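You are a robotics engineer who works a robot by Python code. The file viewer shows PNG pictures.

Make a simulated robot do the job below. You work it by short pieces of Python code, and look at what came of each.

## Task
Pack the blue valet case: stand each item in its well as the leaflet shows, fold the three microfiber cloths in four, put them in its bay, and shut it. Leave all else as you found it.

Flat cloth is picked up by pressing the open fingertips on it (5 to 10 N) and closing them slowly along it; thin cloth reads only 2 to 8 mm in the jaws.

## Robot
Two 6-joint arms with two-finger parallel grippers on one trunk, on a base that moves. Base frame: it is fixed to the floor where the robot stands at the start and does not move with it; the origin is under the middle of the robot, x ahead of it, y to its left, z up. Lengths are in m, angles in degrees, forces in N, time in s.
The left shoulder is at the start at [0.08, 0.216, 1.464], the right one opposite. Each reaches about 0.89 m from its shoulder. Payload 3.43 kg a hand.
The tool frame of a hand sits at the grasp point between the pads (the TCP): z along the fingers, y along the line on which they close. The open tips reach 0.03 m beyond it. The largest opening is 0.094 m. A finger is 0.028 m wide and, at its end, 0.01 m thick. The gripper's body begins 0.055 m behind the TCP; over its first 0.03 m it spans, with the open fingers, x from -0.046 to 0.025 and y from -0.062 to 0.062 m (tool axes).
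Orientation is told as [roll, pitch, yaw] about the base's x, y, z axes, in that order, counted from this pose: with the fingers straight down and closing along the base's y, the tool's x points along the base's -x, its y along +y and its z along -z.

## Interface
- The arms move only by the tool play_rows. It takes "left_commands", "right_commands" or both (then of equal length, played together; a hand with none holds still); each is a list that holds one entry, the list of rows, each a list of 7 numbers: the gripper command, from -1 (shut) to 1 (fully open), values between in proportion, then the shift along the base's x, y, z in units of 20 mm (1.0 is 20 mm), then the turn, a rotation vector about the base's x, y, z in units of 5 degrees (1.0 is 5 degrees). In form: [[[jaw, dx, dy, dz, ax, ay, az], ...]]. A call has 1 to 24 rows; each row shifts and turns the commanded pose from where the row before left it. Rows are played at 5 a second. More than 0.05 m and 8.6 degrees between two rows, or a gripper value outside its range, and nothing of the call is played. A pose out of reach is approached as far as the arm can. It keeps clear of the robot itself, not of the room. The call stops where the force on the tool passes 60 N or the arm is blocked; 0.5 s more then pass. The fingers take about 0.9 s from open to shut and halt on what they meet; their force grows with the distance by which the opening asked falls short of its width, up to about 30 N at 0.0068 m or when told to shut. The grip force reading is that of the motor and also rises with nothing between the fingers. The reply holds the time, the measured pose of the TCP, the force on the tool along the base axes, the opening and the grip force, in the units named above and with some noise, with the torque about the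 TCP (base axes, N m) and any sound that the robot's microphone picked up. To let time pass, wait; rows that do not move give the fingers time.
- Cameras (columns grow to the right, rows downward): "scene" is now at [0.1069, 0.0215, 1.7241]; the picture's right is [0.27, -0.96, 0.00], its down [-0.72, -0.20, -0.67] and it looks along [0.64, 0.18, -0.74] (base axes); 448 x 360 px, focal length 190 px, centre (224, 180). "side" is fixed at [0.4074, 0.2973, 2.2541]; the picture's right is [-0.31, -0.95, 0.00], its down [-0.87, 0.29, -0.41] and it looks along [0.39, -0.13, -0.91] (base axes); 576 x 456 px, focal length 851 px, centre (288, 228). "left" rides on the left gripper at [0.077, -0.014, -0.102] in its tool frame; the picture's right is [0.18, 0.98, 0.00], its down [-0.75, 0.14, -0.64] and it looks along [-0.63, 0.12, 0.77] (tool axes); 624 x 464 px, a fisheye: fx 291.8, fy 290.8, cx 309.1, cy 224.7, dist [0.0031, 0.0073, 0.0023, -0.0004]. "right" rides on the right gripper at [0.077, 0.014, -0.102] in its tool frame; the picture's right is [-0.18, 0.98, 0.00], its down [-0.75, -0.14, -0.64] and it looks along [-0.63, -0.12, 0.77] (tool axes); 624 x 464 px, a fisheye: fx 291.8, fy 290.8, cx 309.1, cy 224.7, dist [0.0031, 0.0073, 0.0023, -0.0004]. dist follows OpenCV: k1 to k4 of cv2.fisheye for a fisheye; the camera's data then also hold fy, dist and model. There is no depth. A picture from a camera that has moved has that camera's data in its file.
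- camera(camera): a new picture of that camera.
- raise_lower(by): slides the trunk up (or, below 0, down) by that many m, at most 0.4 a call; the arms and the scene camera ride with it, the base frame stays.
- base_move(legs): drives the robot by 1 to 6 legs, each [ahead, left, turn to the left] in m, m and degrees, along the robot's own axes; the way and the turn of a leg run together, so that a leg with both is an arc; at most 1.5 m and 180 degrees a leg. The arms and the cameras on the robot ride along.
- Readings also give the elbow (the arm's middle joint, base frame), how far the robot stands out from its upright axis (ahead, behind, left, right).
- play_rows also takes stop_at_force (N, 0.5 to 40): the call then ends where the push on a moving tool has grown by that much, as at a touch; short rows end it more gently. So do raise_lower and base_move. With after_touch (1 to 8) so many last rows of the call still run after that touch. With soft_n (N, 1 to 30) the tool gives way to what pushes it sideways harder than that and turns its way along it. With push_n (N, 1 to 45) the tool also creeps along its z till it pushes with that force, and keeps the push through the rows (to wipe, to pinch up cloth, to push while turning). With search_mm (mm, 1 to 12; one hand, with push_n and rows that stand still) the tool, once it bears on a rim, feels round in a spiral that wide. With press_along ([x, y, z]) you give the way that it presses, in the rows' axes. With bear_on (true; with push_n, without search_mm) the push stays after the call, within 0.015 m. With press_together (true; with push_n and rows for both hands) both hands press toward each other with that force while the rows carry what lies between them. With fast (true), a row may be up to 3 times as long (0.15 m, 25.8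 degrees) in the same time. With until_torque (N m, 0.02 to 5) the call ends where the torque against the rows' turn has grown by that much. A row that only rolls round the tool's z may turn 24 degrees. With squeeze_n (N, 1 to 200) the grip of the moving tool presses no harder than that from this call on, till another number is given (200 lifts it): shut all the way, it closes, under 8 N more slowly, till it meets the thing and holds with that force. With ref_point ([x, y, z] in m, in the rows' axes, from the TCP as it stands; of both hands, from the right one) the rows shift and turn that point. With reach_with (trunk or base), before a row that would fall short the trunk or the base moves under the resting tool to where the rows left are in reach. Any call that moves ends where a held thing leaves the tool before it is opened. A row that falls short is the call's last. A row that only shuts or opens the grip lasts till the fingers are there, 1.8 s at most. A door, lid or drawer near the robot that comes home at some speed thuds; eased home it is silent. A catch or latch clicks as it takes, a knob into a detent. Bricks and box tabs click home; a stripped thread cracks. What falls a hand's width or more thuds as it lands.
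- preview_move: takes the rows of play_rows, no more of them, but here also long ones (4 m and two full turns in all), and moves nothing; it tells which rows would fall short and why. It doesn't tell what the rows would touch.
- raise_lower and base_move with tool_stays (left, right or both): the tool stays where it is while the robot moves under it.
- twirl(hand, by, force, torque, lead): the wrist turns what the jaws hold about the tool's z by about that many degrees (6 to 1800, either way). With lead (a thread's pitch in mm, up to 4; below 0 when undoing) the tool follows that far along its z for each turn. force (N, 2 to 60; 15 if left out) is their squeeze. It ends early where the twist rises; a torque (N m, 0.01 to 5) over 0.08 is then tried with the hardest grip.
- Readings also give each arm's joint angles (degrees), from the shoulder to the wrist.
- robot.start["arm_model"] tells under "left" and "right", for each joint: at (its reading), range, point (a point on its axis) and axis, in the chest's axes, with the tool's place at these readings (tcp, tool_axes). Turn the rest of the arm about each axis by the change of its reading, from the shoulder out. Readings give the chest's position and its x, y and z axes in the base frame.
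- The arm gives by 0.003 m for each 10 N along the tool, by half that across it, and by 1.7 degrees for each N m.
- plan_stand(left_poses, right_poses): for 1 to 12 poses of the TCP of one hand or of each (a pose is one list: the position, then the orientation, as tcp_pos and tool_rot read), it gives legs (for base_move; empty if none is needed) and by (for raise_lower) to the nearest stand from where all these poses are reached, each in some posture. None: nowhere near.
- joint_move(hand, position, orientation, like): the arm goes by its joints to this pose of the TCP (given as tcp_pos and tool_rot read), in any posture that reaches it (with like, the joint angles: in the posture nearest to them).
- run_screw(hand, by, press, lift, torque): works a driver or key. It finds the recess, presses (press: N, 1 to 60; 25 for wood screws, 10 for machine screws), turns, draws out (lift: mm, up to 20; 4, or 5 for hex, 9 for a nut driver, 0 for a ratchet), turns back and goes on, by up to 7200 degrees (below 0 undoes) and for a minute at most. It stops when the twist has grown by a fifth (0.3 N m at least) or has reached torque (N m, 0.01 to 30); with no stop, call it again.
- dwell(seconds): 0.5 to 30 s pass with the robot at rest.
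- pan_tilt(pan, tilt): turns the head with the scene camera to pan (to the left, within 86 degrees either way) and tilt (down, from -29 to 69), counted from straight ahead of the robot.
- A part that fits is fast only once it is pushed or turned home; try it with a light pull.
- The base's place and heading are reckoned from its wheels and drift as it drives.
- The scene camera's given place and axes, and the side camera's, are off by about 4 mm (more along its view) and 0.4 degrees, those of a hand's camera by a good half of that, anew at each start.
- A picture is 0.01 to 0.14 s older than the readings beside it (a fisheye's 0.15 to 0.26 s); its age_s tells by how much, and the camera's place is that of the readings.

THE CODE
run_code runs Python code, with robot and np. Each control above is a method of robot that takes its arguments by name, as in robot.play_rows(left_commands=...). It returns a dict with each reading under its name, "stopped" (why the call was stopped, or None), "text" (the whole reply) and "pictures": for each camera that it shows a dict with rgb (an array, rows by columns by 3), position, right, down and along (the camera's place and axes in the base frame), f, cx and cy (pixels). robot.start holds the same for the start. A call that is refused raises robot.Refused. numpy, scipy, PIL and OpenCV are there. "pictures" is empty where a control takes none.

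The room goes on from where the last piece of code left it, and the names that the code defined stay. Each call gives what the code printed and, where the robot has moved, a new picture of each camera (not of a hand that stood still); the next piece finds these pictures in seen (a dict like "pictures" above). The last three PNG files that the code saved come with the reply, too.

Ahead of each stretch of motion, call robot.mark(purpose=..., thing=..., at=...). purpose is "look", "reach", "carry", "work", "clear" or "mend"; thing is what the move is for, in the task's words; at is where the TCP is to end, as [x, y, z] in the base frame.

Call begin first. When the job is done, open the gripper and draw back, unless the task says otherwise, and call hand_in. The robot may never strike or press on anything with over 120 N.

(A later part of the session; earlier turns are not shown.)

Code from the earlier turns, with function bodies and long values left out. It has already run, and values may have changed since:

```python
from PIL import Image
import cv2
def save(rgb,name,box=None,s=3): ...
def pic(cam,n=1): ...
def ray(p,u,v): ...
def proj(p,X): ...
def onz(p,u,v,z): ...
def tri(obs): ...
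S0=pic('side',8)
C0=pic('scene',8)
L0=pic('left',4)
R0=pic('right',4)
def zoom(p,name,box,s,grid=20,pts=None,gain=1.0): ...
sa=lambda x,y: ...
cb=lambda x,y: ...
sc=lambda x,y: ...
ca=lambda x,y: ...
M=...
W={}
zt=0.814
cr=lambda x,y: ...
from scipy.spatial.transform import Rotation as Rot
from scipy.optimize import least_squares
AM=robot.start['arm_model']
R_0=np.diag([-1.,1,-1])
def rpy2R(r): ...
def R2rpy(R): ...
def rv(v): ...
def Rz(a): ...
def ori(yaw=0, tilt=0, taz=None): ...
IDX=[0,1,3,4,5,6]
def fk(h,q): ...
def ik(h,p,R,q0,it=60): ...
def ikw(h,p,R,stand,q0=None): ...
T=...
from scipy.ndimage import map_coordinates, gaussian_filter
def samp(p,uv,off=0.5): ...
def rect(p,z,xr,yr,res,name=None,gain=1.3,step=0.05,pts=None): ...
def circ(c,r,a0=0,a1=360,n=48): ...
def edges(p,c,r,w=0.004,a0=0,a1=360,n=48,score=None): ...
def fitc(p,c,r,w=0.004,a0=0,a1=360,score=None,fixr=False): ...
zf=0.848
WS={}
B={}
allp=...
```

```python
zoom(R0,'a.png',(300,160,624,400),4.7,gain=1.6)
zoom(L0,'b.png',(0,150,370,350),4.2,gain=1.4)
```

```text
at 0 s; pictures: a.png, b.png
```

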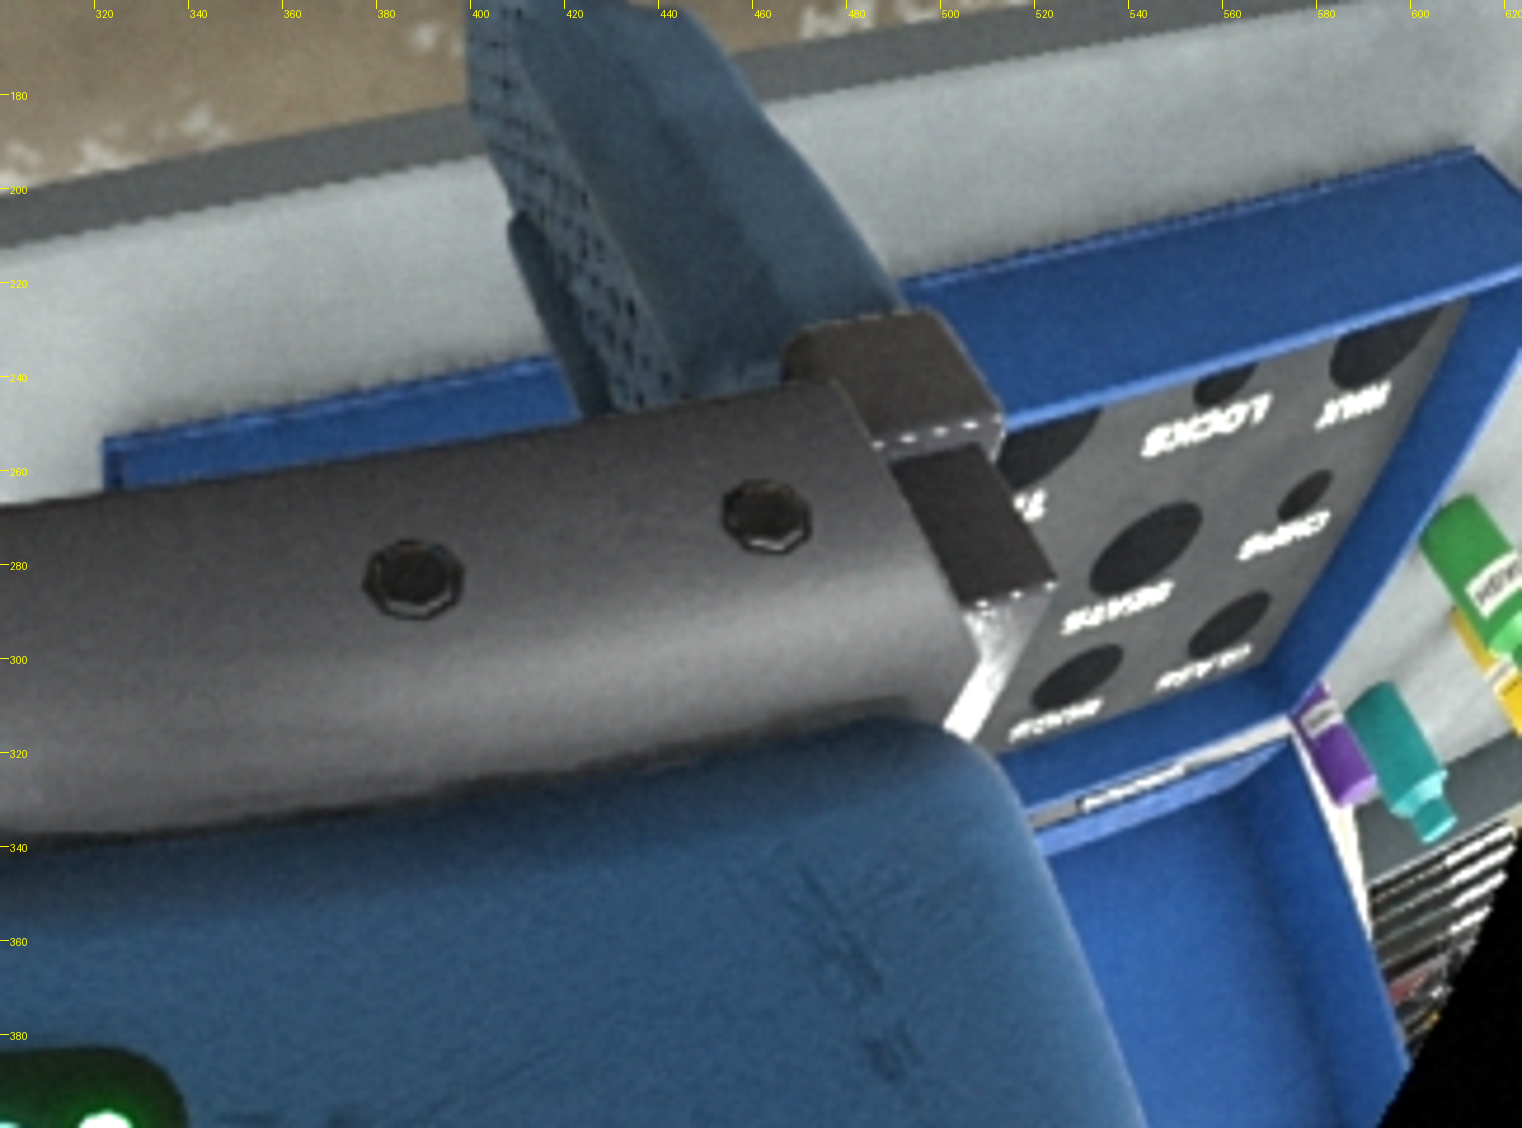

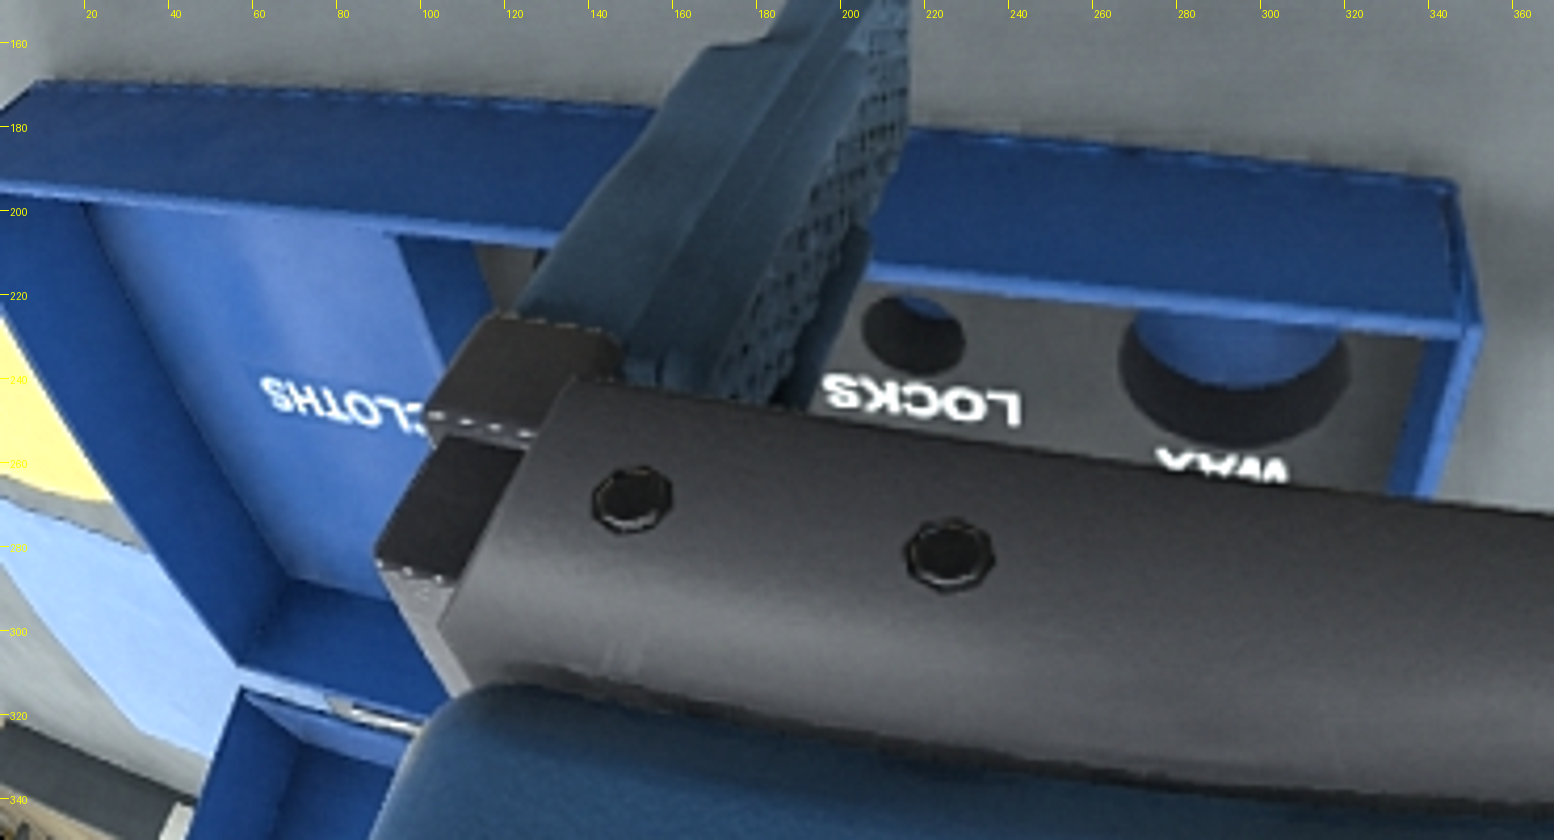

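```python
CAL={c:np.zeros(6) for c in('side','scene','left','right')}
STD={0:np.zeros(3)}; STO={0:np.zeros(2)}; cur=0
def tag(p,cam,st=None):
    p=dict(p);p['cam']=cam;p['st']=cur if st is None else st;return p
def corr(p,CAL_=None,STD_=None):
    CAL_=CAL_ or CAL;STD_=STD_ or STD
    A=np.stack([p['right'],p['down'],p['along']],1);U,_,V=np.linalg.svd(A);A=U@V
    c=CAL_[p['cam']];pos=p['position']+A@c[:3];A=A@rv(c[3:])
    if p['cam']!='side':
        s=STD_[p['st']];Rs=rv([0,0,s[2]]);o=np.r_[STO[p['st']],0]
        pos=Rs@(pos-o)+o+np.r_[s[:2],0];A=Rs@A
    q=dict(p);q.update(position=pos,right=A[:,0],down=A[:,1],along=A[:,2]);return q
def w2r(X,st=None):
    st=cur if st is None else st;s=STD[st];o=np.r_[STO[st],0]
    return rv([0,0,-s[2]])@(np.asarray(X,float)-o-np.r_[s[:2],0])+o
def r2w(X,st=None):
    st=cur if st is None else st;s=STD[st];o=np.r_[STO[st],0]
    return rv([0,0,s[2]])@(np.asarray(X,float)-o)+o+np.r_[s[:2],0]
PICS={'S0':tag(S0,'side'),'C0':tag(C0,'scene'),'L0':tag(L0,'left'),'R0':tag(R0,'right')}
OBS=[]
for k,(a,b) in M.items():
    if k in WS: a=proj(S0,WS[k][0])
    if k in B: a=proj(S0,B[k])
    OBS+=[('S0',k,np.array(a),0.25 if k in WS or k in B else 0.7),('C0',k,np.array(b),0.5)]
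OBS.append(('S0','WAX',proj(S0,WS['WAX'][0]),0.3))
ra=lambda x,y:np.array((300+x/4.7,160+y/4.7));lb=lambda x,y:np.array((x/4.2,150+y/4.2))
OBS+=[('R0','SEATS',ra(1147,549),.5),('R0','CHIPS',ra(1306,495),.5),('R0','GLASS',ra(1230,625),.5),('R0','BUGS',ra(1077,678),.5),('R0','teal',ra(1438,830),1),('R0','purple',ra(1357,795),1),('R0','caseFRbot',ra(104,437),1),('R0','caseFLbot',ra(1474,146),1),('R0','caseBL',ra(1292,712),1.5)]
OBS+=[('L0','LOCKS',lb(914,333),.5),('L0','WAX',lb(1234,368),.7),('L0','caseFRbot',lb(36,81),1),('L0','caseFLbot',lb(1456,183),1),('L0','caseBR',lb(236,666),1)]
PT=dict(W);PT['WAX']=WS['WAX'][0];PT['caseFLbot']=np.array([0.59,0.27,0.83])
WELLS=list(WS)
EXTRA=[]
def ba(verbose=True):
    names=sorted({o[1] for o in OBS});cams=list(CAL);sts=[s for s in STD if s!=0]
    x0=np.r_[np.concatenate([CAL[c] for c in cams]),np.concatenate([STD[s] for s in sts]+[np.zeros(0)]),np.concatenate([PT[n] for n in names])]
    G={}
    for o in OBS:G.setdefault(o[0],[]).append(o)
    def un(x):
        C={c:x[6*i:6*i+6] for i,c in enumerate(cams)};S={0:np.zeros(3)};S.update({s:x[24+3*i:27+3*i] for i,s in enumerate(sts)})
        k=24+3*len(sts);return C,S,{n:x[k+3*i:k+3+3*i] for i,n in enumerate(names)}
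    def f(x,det=False):
        C,S,Pn=un(x);r=[]
        for pn,os_ in G.items():
            e=proj(corr(PICS[pn],C,S),np.array([Pn[o[1]] for o in os_]))-np.array([o[2] for o in os_])
            if det:print(pn,'rms',np.sqrt((e**2).mean()).round(2),[(o[1],ee.round(1)) for o,ee in zip(os_,e) if np.abs(ee).max()>2.5*o[3]])
            r.append((e/np.array([o[3] for o in os_])[:,None]).ravel())
        for c in cams:
            s=1 if c in('side','scene') else .55
            r.append(C[c]/(s*np.array([.003,.003,.006,.005,.005,.005])))
        for s in sts:r.append(S[s]/np.array([.03,.03,.04]))
        z=np.array([Pn[n][2] for n in WELLS]);r.append((z-z.mean())/0.0003)
        for g in EXTRA:r.append(np.atleast_1d(g(Pn,C,S)))
        return np.concatenate(r)
    o=least_squares(f,x0,loss='soft_l1',x_scale=0.005);C,S,Pn=un(o.x);CAL.update(C);STD.update(S);PT.update(Pn)
    if verbose:
        f(o.x,True)
        for c in cams:print(c,(CAL[c][:3]*1000).round(1),np.degrees(CAL[c][3:]).round(2))
        for s in sts:print('stand',s,(STD[s][:2]*1000).round(1),np.degrees(STD[s][2]).round(2))
EXTRA.append(lambda Pn,C,S:(lambda z:(z-z.mean())/0.0015)(np.array([Pn[n][2] for n in('caseFRbot','caseFLbot')]+[Pn[n][2]-0.001 for n in('yelBL','bluFL')])))
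EXTRA.append(lambda Pn,C,S:(lambda z:(z-z.mean())/0.0007)(np.array([Pn[n][2] for n in('caseFR','caseBL','caseBR')])))
EXTRA.append(lambda Pn,C,S:(lambda z:(z-z.mean())/0.0005)(np.array([Pn[n][2] for n in('teal','green','orange')])))
ba()
for k in PT:print(k,PT[k])
```

```text
S0 rms 0.2 []
C0 rms 0.18 []
R0 rms 0.24 []
L0 rms 0.25 []
side [0.8 1.  1.3] [-0.29  0.03  0.1 ]
scene [-0.1 -1.   3. ] [ 0.42  0.05 -0.02]
left [ 0.9  0.9 -0.5] [-0.01  0.03 -0.05]
right [-1.1 -0.5  0.7] [ 0.03 -0.06 -0.04]
caseBL [0.8259 0.2737 0.9075]
caseBR [ 0.8504 -0.1905  0.9076]
caseFR [ 0.5948 -0.2047  0.9076]
caseFRbot [ 0.5957 -0.208   0.8522]
lidTL [0.8774 0.2737 1.1659]
lidTR [ 0.904  -0.1879  1.1636]
lidTLb [0.9347 0.2801 1.1566]
lidTRb [ 0.9586 -0.1853  1.156 ]
hL [0.9144 0.0967 1.1656]
hR [ 0.9186 -0.0023  1.1681]
hLt [0.9177 0.0969 1.1924]
hRt [ 0.9234 -0.0009  1.1964]
GLASS [0.7774 0.2229 0.8799]
BUGS [0.782  0.1433 0.8799]
DASH [0.7862 0.0636 0.8799]
CHIPS [0.6979 0.2187 0.8799]
SEATS [0.7024 0.1389 0.8799]
VENTS [0.7067 0.0592 0.8799]
LOCKS [0.6185 0.1344 0.8799]
TRIM [0.6226 0.0549 0.8799]
yelBL [ 0.8338 -0.2431  0.853 ]
bluFL [ 0.8696 -0.2354  0.853 ]
teal [0.9968 0.4933 0.9429]
yellow [0.9167 0.5247 0.9387]
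orange [0.8474 0.5953 0.9429]
green [0.8114 0.4235 0.9429]
purple [0.8757 0.333  0.938 ]
leafBL [0.9348 0.4088 0.8535]
leafTL [1.0868 0.4246 1.1111]
leafTR [1.1249 0.0063 1.1122]
WAX [0.6139 0.2143 0.88  ]
caseFLbot [0.5687 0.261  0.8522]
at 0 s; pictures: none, as the robot has not moved
```

```python
from scipy.spatial.transform import Slerp
ST=dict(robot.start); JAW={'left':1.0,'right':1.0}
def upd(r):
    for k,v in r.items():
        if k!='pictures': ST[k]=v
    return r
def pose(h): return np.array(ST[h+'_tcp_pos'],float),rpy2R(ST[h+'_tool_rot'])
def jw(w): return float(np.clip(2*w/0.094-1,-1,1))
def show(*hs):
    print('t',ST['time_s'],'stopped',ST['stopped'],'base',ST.get('robot x, y, heading'),'chest',ST.get('chest position'))
    for h in hs or('left','right'):
        print(' ',h,ST[h+'_tcp_pos'],ST[h+'_tool_rot'],'F',ST[h+'_ft_force'],'T',ST[h+'_wrist_torque'],'w',ST[h+'_gripper_width'],ST[h+'_finger_force'],'q',ST[h+'_joint angles'])
    for l in ST['text'].split('\n'):
        if 'sound' in l.lower() or 'heard' in l.lower(): print('  !!',l)
def dense(h,wps,rnd=0.03,start=None):
    p0,R0_=pose(h) if start is None else start[:2]; j0=JAW[h] if start is None else start[2]
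    Ps=[p0];Rs=[R0_];Js=[j0]
    for w in wps:
        Ps.append(Ps[-1] if w[0] is None else np.array(w[0],float));Rs.append(Rs[-1] if len(w)<2 or w[1] is None else w[1]);Js.append(Js[-1] if len(w)<3 or w[2] is None else w[2])
    Ps=np.array(Ps);RR=Rot.from_matrix(Rs)
    ang=[(RR[i+1]*RR[i].inv()).magnitude() for i in range(len(Ps)-1)]
    d=np.maximum(np.maximum(np.linalg.norm(np.diff(Ps,axis=0),axis=1),np.array(ang)*0.31),1e-4)
    s=np.r_[0,np.cumsum(d)];n=max(int(s[-1]/0.001),20);t=np.linspace(0,s[-1],n+1)
    Pp=np.stack([np.interp(t,s,Ps[:,i]) for i in range(3)],1)
    if rnd>0 and len(Ps)>2:
        k=min(int(rnd/(s[-1]/n)),n//2-1)
        if k>1:
            ext=np.r_[2*Pp[0]-Pp[k:0:-1],Pp,2*Pp[-1]-Pp[-2:-k-2:-1]];ker=np.hanning(2*k+1);ker/=ker.sum()
            Pp=np.stack([np.convolve(ext[:,i],ker,'valid') for i in range(3)],1)
    return t,Pp,Slerp(s,RR),np.interp(t,s,Js)
def prof(n,ease=2.0):
    x=(np.arange(n)+.5);v=np.minimum(1,np.minimum(x+.3,n-x+.1)/ease);return np.r_[0,np.cumsum(v)]/v.sum()
def sample(D,n):
    t,Pp,SL,J=D;u=np.clip(prof(n)*t[-1],0,SL.times[-1])
    return np.stack([np.interp(u,t,Pp[:,i]) for i in range(3)],1),SL(u),np.interp(u,t,J)
def torows(Pn,Rn,Jn):
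    return [[float(Jn[i+1])]+list(map(float,(Pn[i+1]-Pn[i])/0.02))+list(map(float,np.degrees((Rn[i+1]*Rn[i].inv()).as_rotvec())/5)) for i in range(len(Pn)-1)]
def plan(left=None,right=None,step=0.04,rnd=0.03,nmin=1):
    D={h:dense(h,w,rnd) for h,w in(('left',left),('right',right)) if w}
    L=max(d[0][-1] for d in D.values());n=nmin
    while np.diff(prof(n)).max()*L>step:n+=1
    return {h:sample(d,n) for h,d in D.items()}
def play(rows,**kw):
    n=len(next(iter(rows.values())));k=-(-n//24);m=-(-n//k)
    for i in range(0,n,m):
        r=upd(robot.play_rows(**{h+'_commands':[v[i:i+m]] for h,v in rows.items()},**kw))
        for h,v in rows.items():JAW[h]=v[i:i+m][-1][0]
        if r['stopped']:print('STOPPED',r['stopped']);break
    return r
def move(left=None,right=None,step=0.04,rnd=0.03,nmin=1,hold=0,**kw):
    S=plan(left,right,step,rnd,nmin);rows={h:torows(*s) for h,s in S.items()}
    for h in rows:rows[h]+=[[rows[h][-1][0],0,0,0,0,0,0]]*hold
    return play(rows,**kw)
def preview(left=None,right=None,step=0.04,rnd=0.03):
    S=plan(left,right,step,rnd);n=len(next(iter(S.values()))[0])-1
    if n>24:
        D={h:dense(h,w,rnd) for h,w in(('left',left),('right',right)) if w};S={h:sample(d,24) for h,d in D.items()}
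    print(robot.preview_move(**{h+'_commands':[torows(*s)] for h,s in S.items()})['text'])
def grip(h,w,n=1,**kw): return play({h:[[jw(w),0,0,0,0,0,0]]*n},**kw)
Lw=[([0.44,0.295,1.035],ori(0,15),jw(0.07))];Rw=[([0.33,-0.40,1.04],ori(0,10),1)]
preview(Lw,Rw)
robot.mark(purpose='reach',thing='green DASH bottle',at=[0.77,0.425,1.035])
r=move(Lw,Rw);show();print(r['text'])
C1=tag(pic('scene',4),'scene');L1=tag(pic('left',3),'left')
zoom(C1,'a.png',(90,110,330,280),6)
```

```text
every row is in reach
t 2.1 stopped None base [-0.0026, -0.0037, -0.1] chest [0.0004, 0.0, 1.4641]
  left [0.4403, 0.2954, 1.0346] [0.1, -14.9, -0.1] F [-0.1, 0.3, 0.6] T [0.04, 0.07, 0.03] w 0.071 0.0 q [14.5, -1.7, 0.0, 122.7, 3.7, -106.6, -13.0]
  right [0.3293, -0.4003, 1.0401] [0.1, -9.7, 0.2] F [-0.4, 0.7, -0.9] T [-0.14, -0.12, 0.1] w 0.094 0.1 q [40.8, -6.3, 0.0, 129.4, 7.1, -115.6, -37.5]
time_s: 2.1
left_tcp_pos: [0.4403, 0.2954, 1.0346]
left_tool_rot: [0.1, -14.9, -0.1]
left_ft_force: [-0.1, 0.3, 0.6]
left_wrist_torque: [0.04, 0.07, 0.03]
left_gripper_width: 0.071
left_finger_force: 0.0
left_joint angles: [14.5, -1.7, 0.0, 122.7, 3.7, -106.6, -13.0]
left_elbow: [0.106, 0.222, 1.101]
right_tcp_pos: [0.3293, -0.4003, 1.0401]
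right_tool_rot: [0.1, -9.7, 0.2]
right_ft_force: [-0.4, 0.7, -0.9]
right_wrist_torque: [-0.14, -0.12, 0.1]
right_gripper_width: 0.094
right_finger_force: 0.1
right_joint angles: [40.8, -6.3, 0.0, 129.4, 7.1, -115.6, -37.5]
right_elbow: [0.078, -0.214, 1.1]
left joints allow a turn about the tool's z of: [160.0, -180.0]
right joints allow a turn about the tool's z of: [210.0, -130.0]
trunk travel left (down, up): [-0.796, 0.044]
robot x, y, heading: [-0.0026, -0.0037, -0.1]
stands out: [0.47, 0.33, 0.35, 0.46]
chest position: [0.0004, 0.0, 1.4641]
chest axes: [[1.0, 0.0, -0.0003], [0.0, 1.0, 0.0], [0.0003, 0.0, 1.0]]
head pan, tilt: [15.7, 48.1]
at 2 s; pictures: scene, right, left, side, a.png
```

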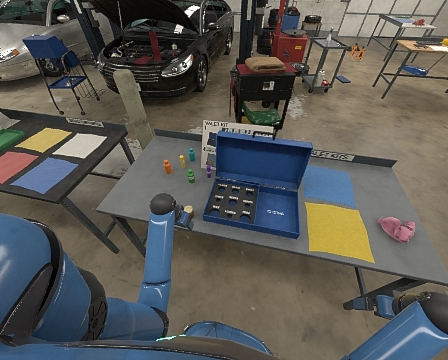

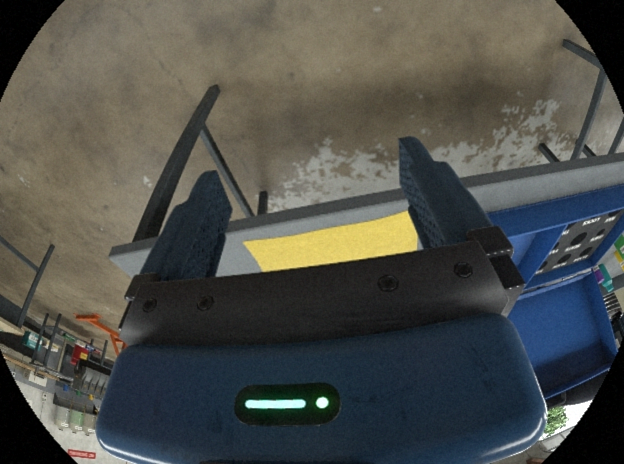

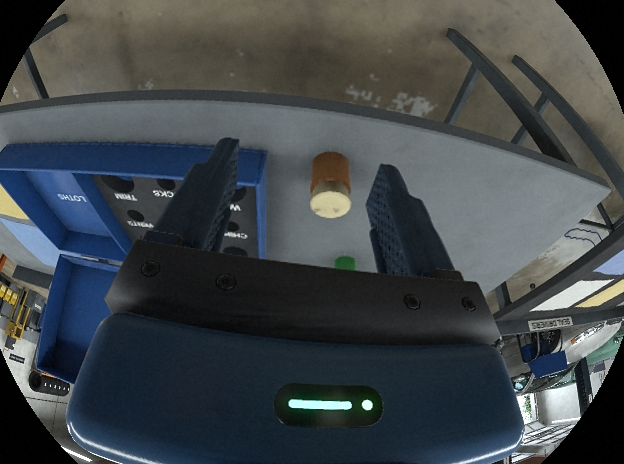

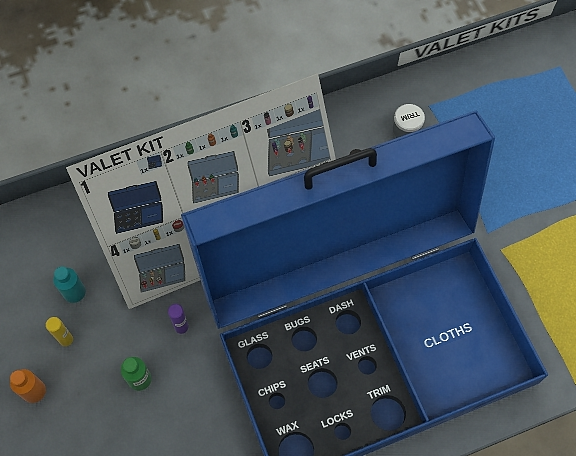

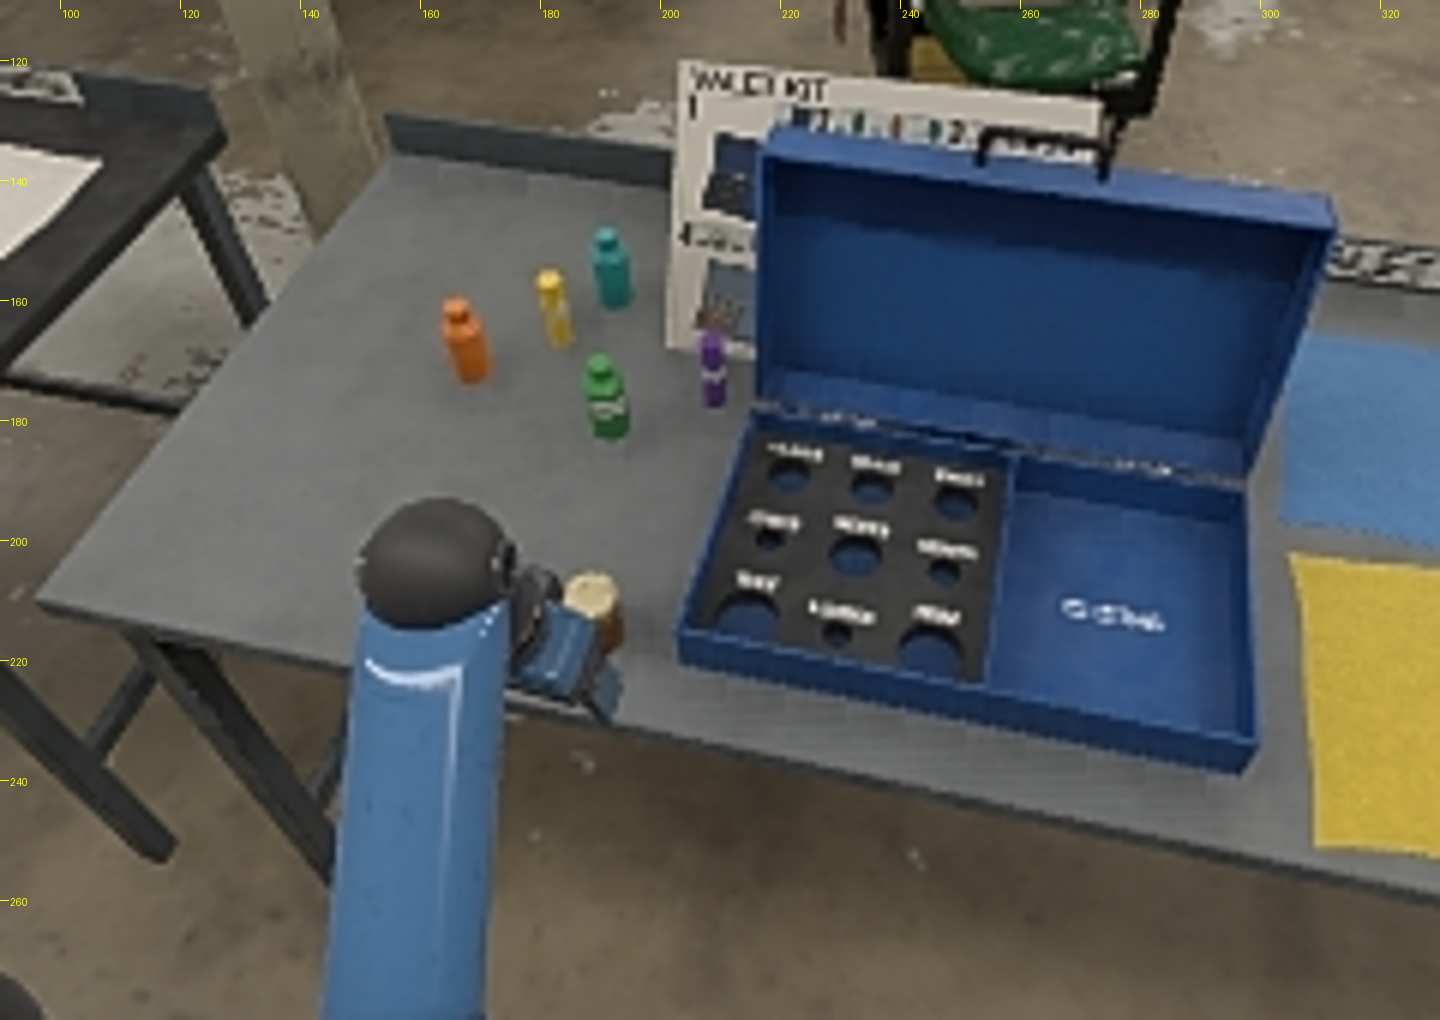

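```python
PICS['C1']=C1;PICS['L1']=L1;PICS['R1']=tag(pic('right',3),'right')
zoom(L1,'a.png',(0,120,400,300),3.9,gain=1.3)
zoom(PICS['R1'],'b.png',(220,150,624,330),3.8,gain=1.3)
robot.mark(purpose='reach',thing='green DASH bottle',at=[0.77,0.425,1.035])
r=upd(robot.base_move(legs=[[0.33,0.13,0]]));show();print(ST['stands out'])
cur=1;STD[1]=np.zeros(3);STO[1]=np.array(ST['robot x, y, heading'][:2])
PICS['L2']=tag(pic('left',3),'left');PICS['R2']=tag(pic('right',3),'right');PICS['C2']=tag(pic('scene',4),'scene');PICS['S2']=tag(pic('side',4),'side')
```

```text
t 5.6 stopped None base [0.3345, 0.1288, -0.1] chest [0.3323, 0.1288, 1.4641]
  left [0.7738, 0.4223, 1.0353] [0.2, -14.9, -0.3] F [1.2, -0.3, -0.6] T [-0.01, 0.33, 0.1] w 0.071 0.0 q [14.4, -1.7, 0.0, 122.8, 3.7, -106.6, -13.0]
  right [0.6607, -0.2725, 1.0401] [0.1, -10.2, -0.1] F [-0.7, -1.0, 0.1] T [0.03, -0.21, 0.12] w 0.094 0.0 q [40.9, -6.4, 0.0, 129.5, 7.4, -115.2, -37.4]
[0.47, 0.39, 0.35, 0.46]
at 6 s; pictures: scene, right, left, side, a.png, b.png
```

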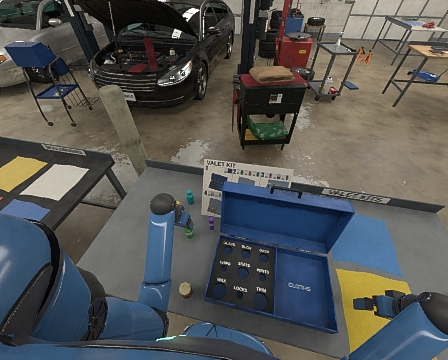

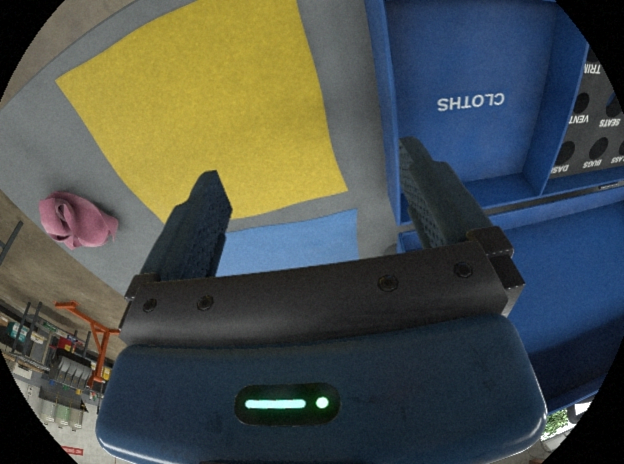

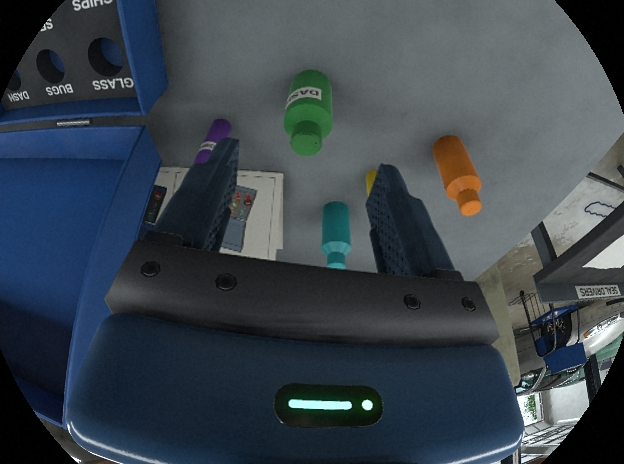

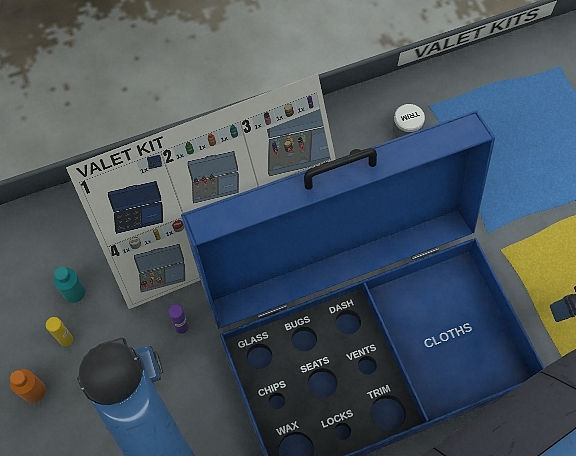

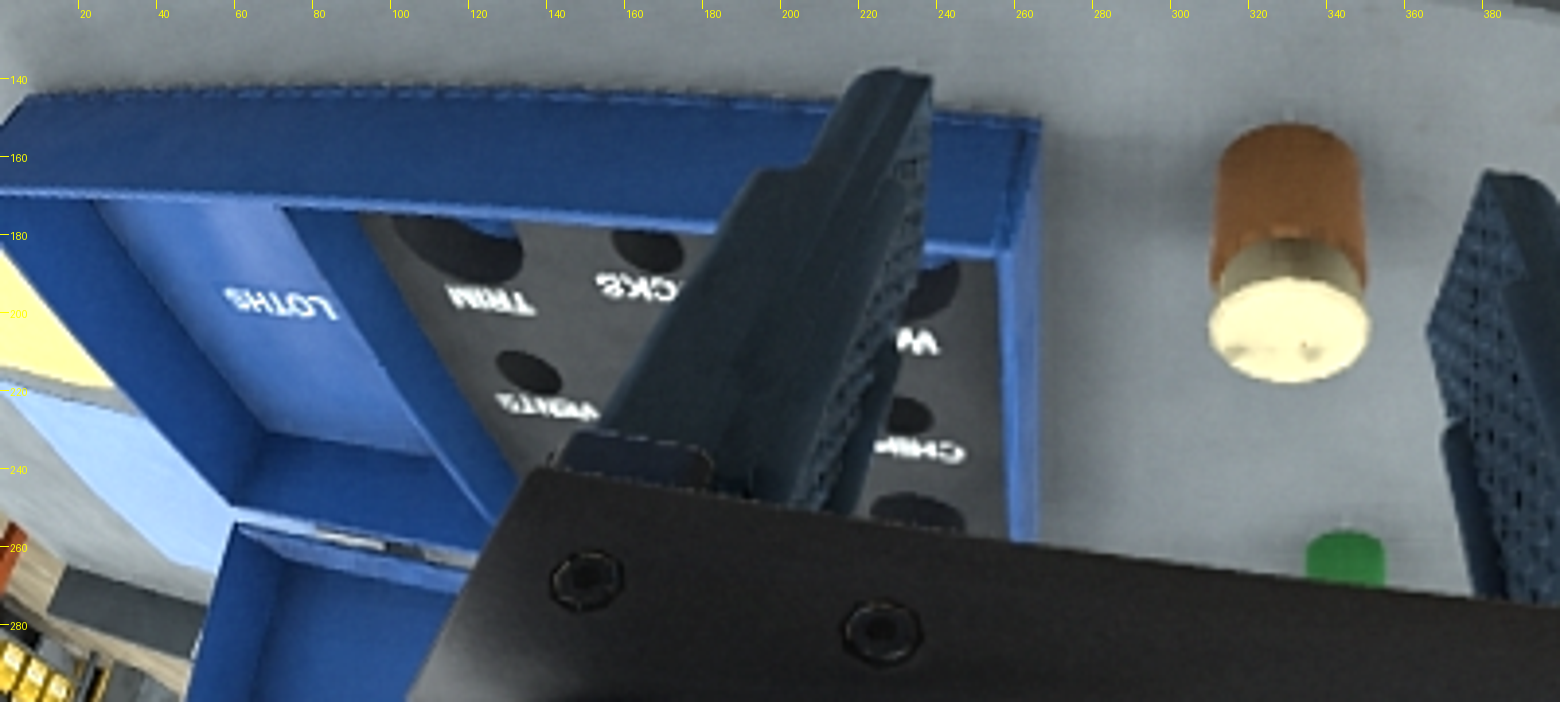

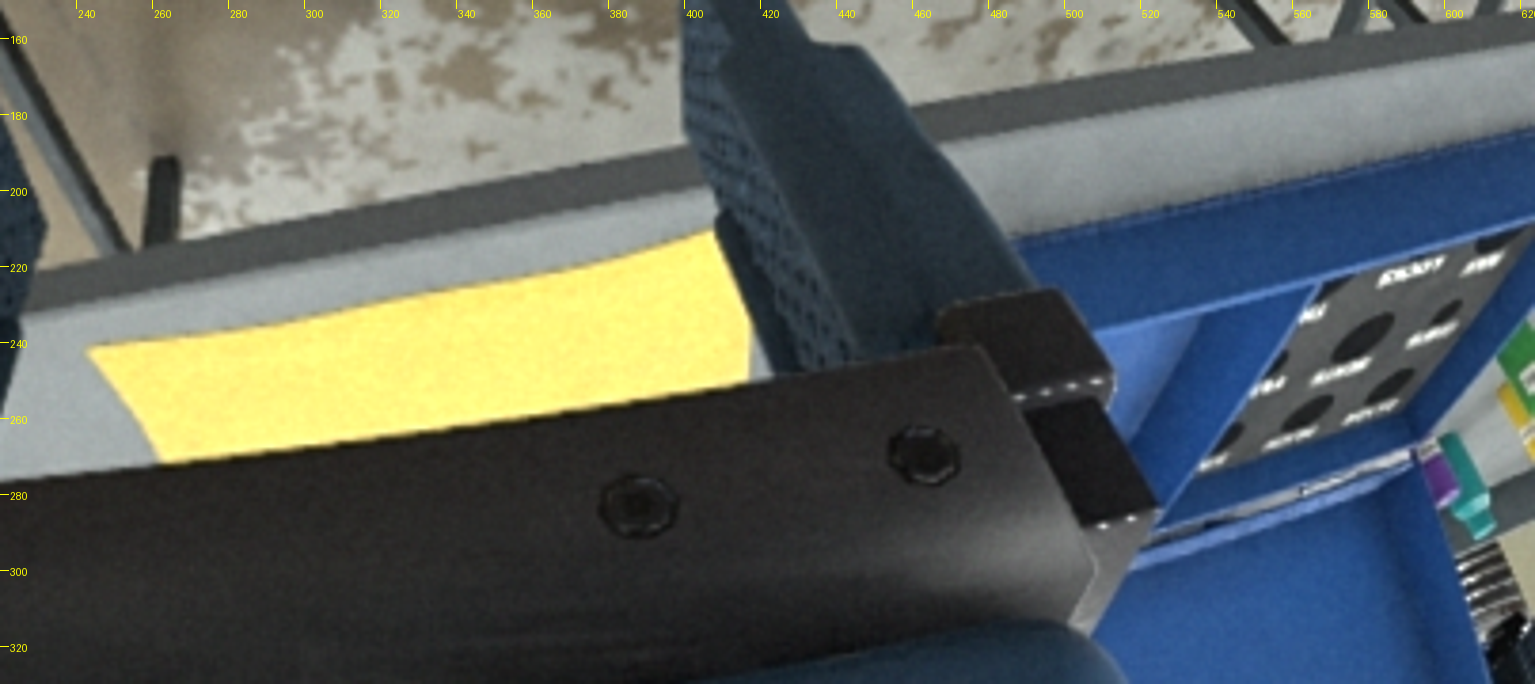

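```python
la=lambda x,y:np.array((x/3.9,120+y/3.9));rb=lambda x,y:np.array((220+x/3.8,150+y/3.8));c1=lambda x,y:np.array((90+x/6,110+y/6))
OBS+=[('L1','VENTS',la(529,374),.5),('L1','caseFRbot',la(25,96),1),('L1','caseFLbot',la(1041,120),1),('L1','caseBR',la(231,507),1),('L1','jar',la(1290,330),.5),('C1','jar',c1(592,592),.5),
('R1','SEATS',rb(1363,338),.5),('R1','CHIPS',rb(1447,313),.6),('R1','GLASS',rb(1390,386),.5),('R1','BUGS',rb(1308,413),.5),('R1','teal',rb(1484,532),1),('R1','yelFR',rb(86,347),1),('C0','yelFR',np.array(cr(806,1002)),.7)]
PT['jar']=np.array([0.56,0.34,0.92]);PT['yelFR']=np.array([0.57,-0.55,0.852])
zoom(PICS['L2'],'a.png',(0,0,500,280),3.1,gain=1.4)
zoom(PICS['R2'],'b.png',(300,0,624,260),4.5,gain=1.6)
zoom(PICS['C2'],'c.png',(160,150,410,350),6,gain=1.3)
```

```text
at 6 s; pictures: a.png, b.png, c.png
```

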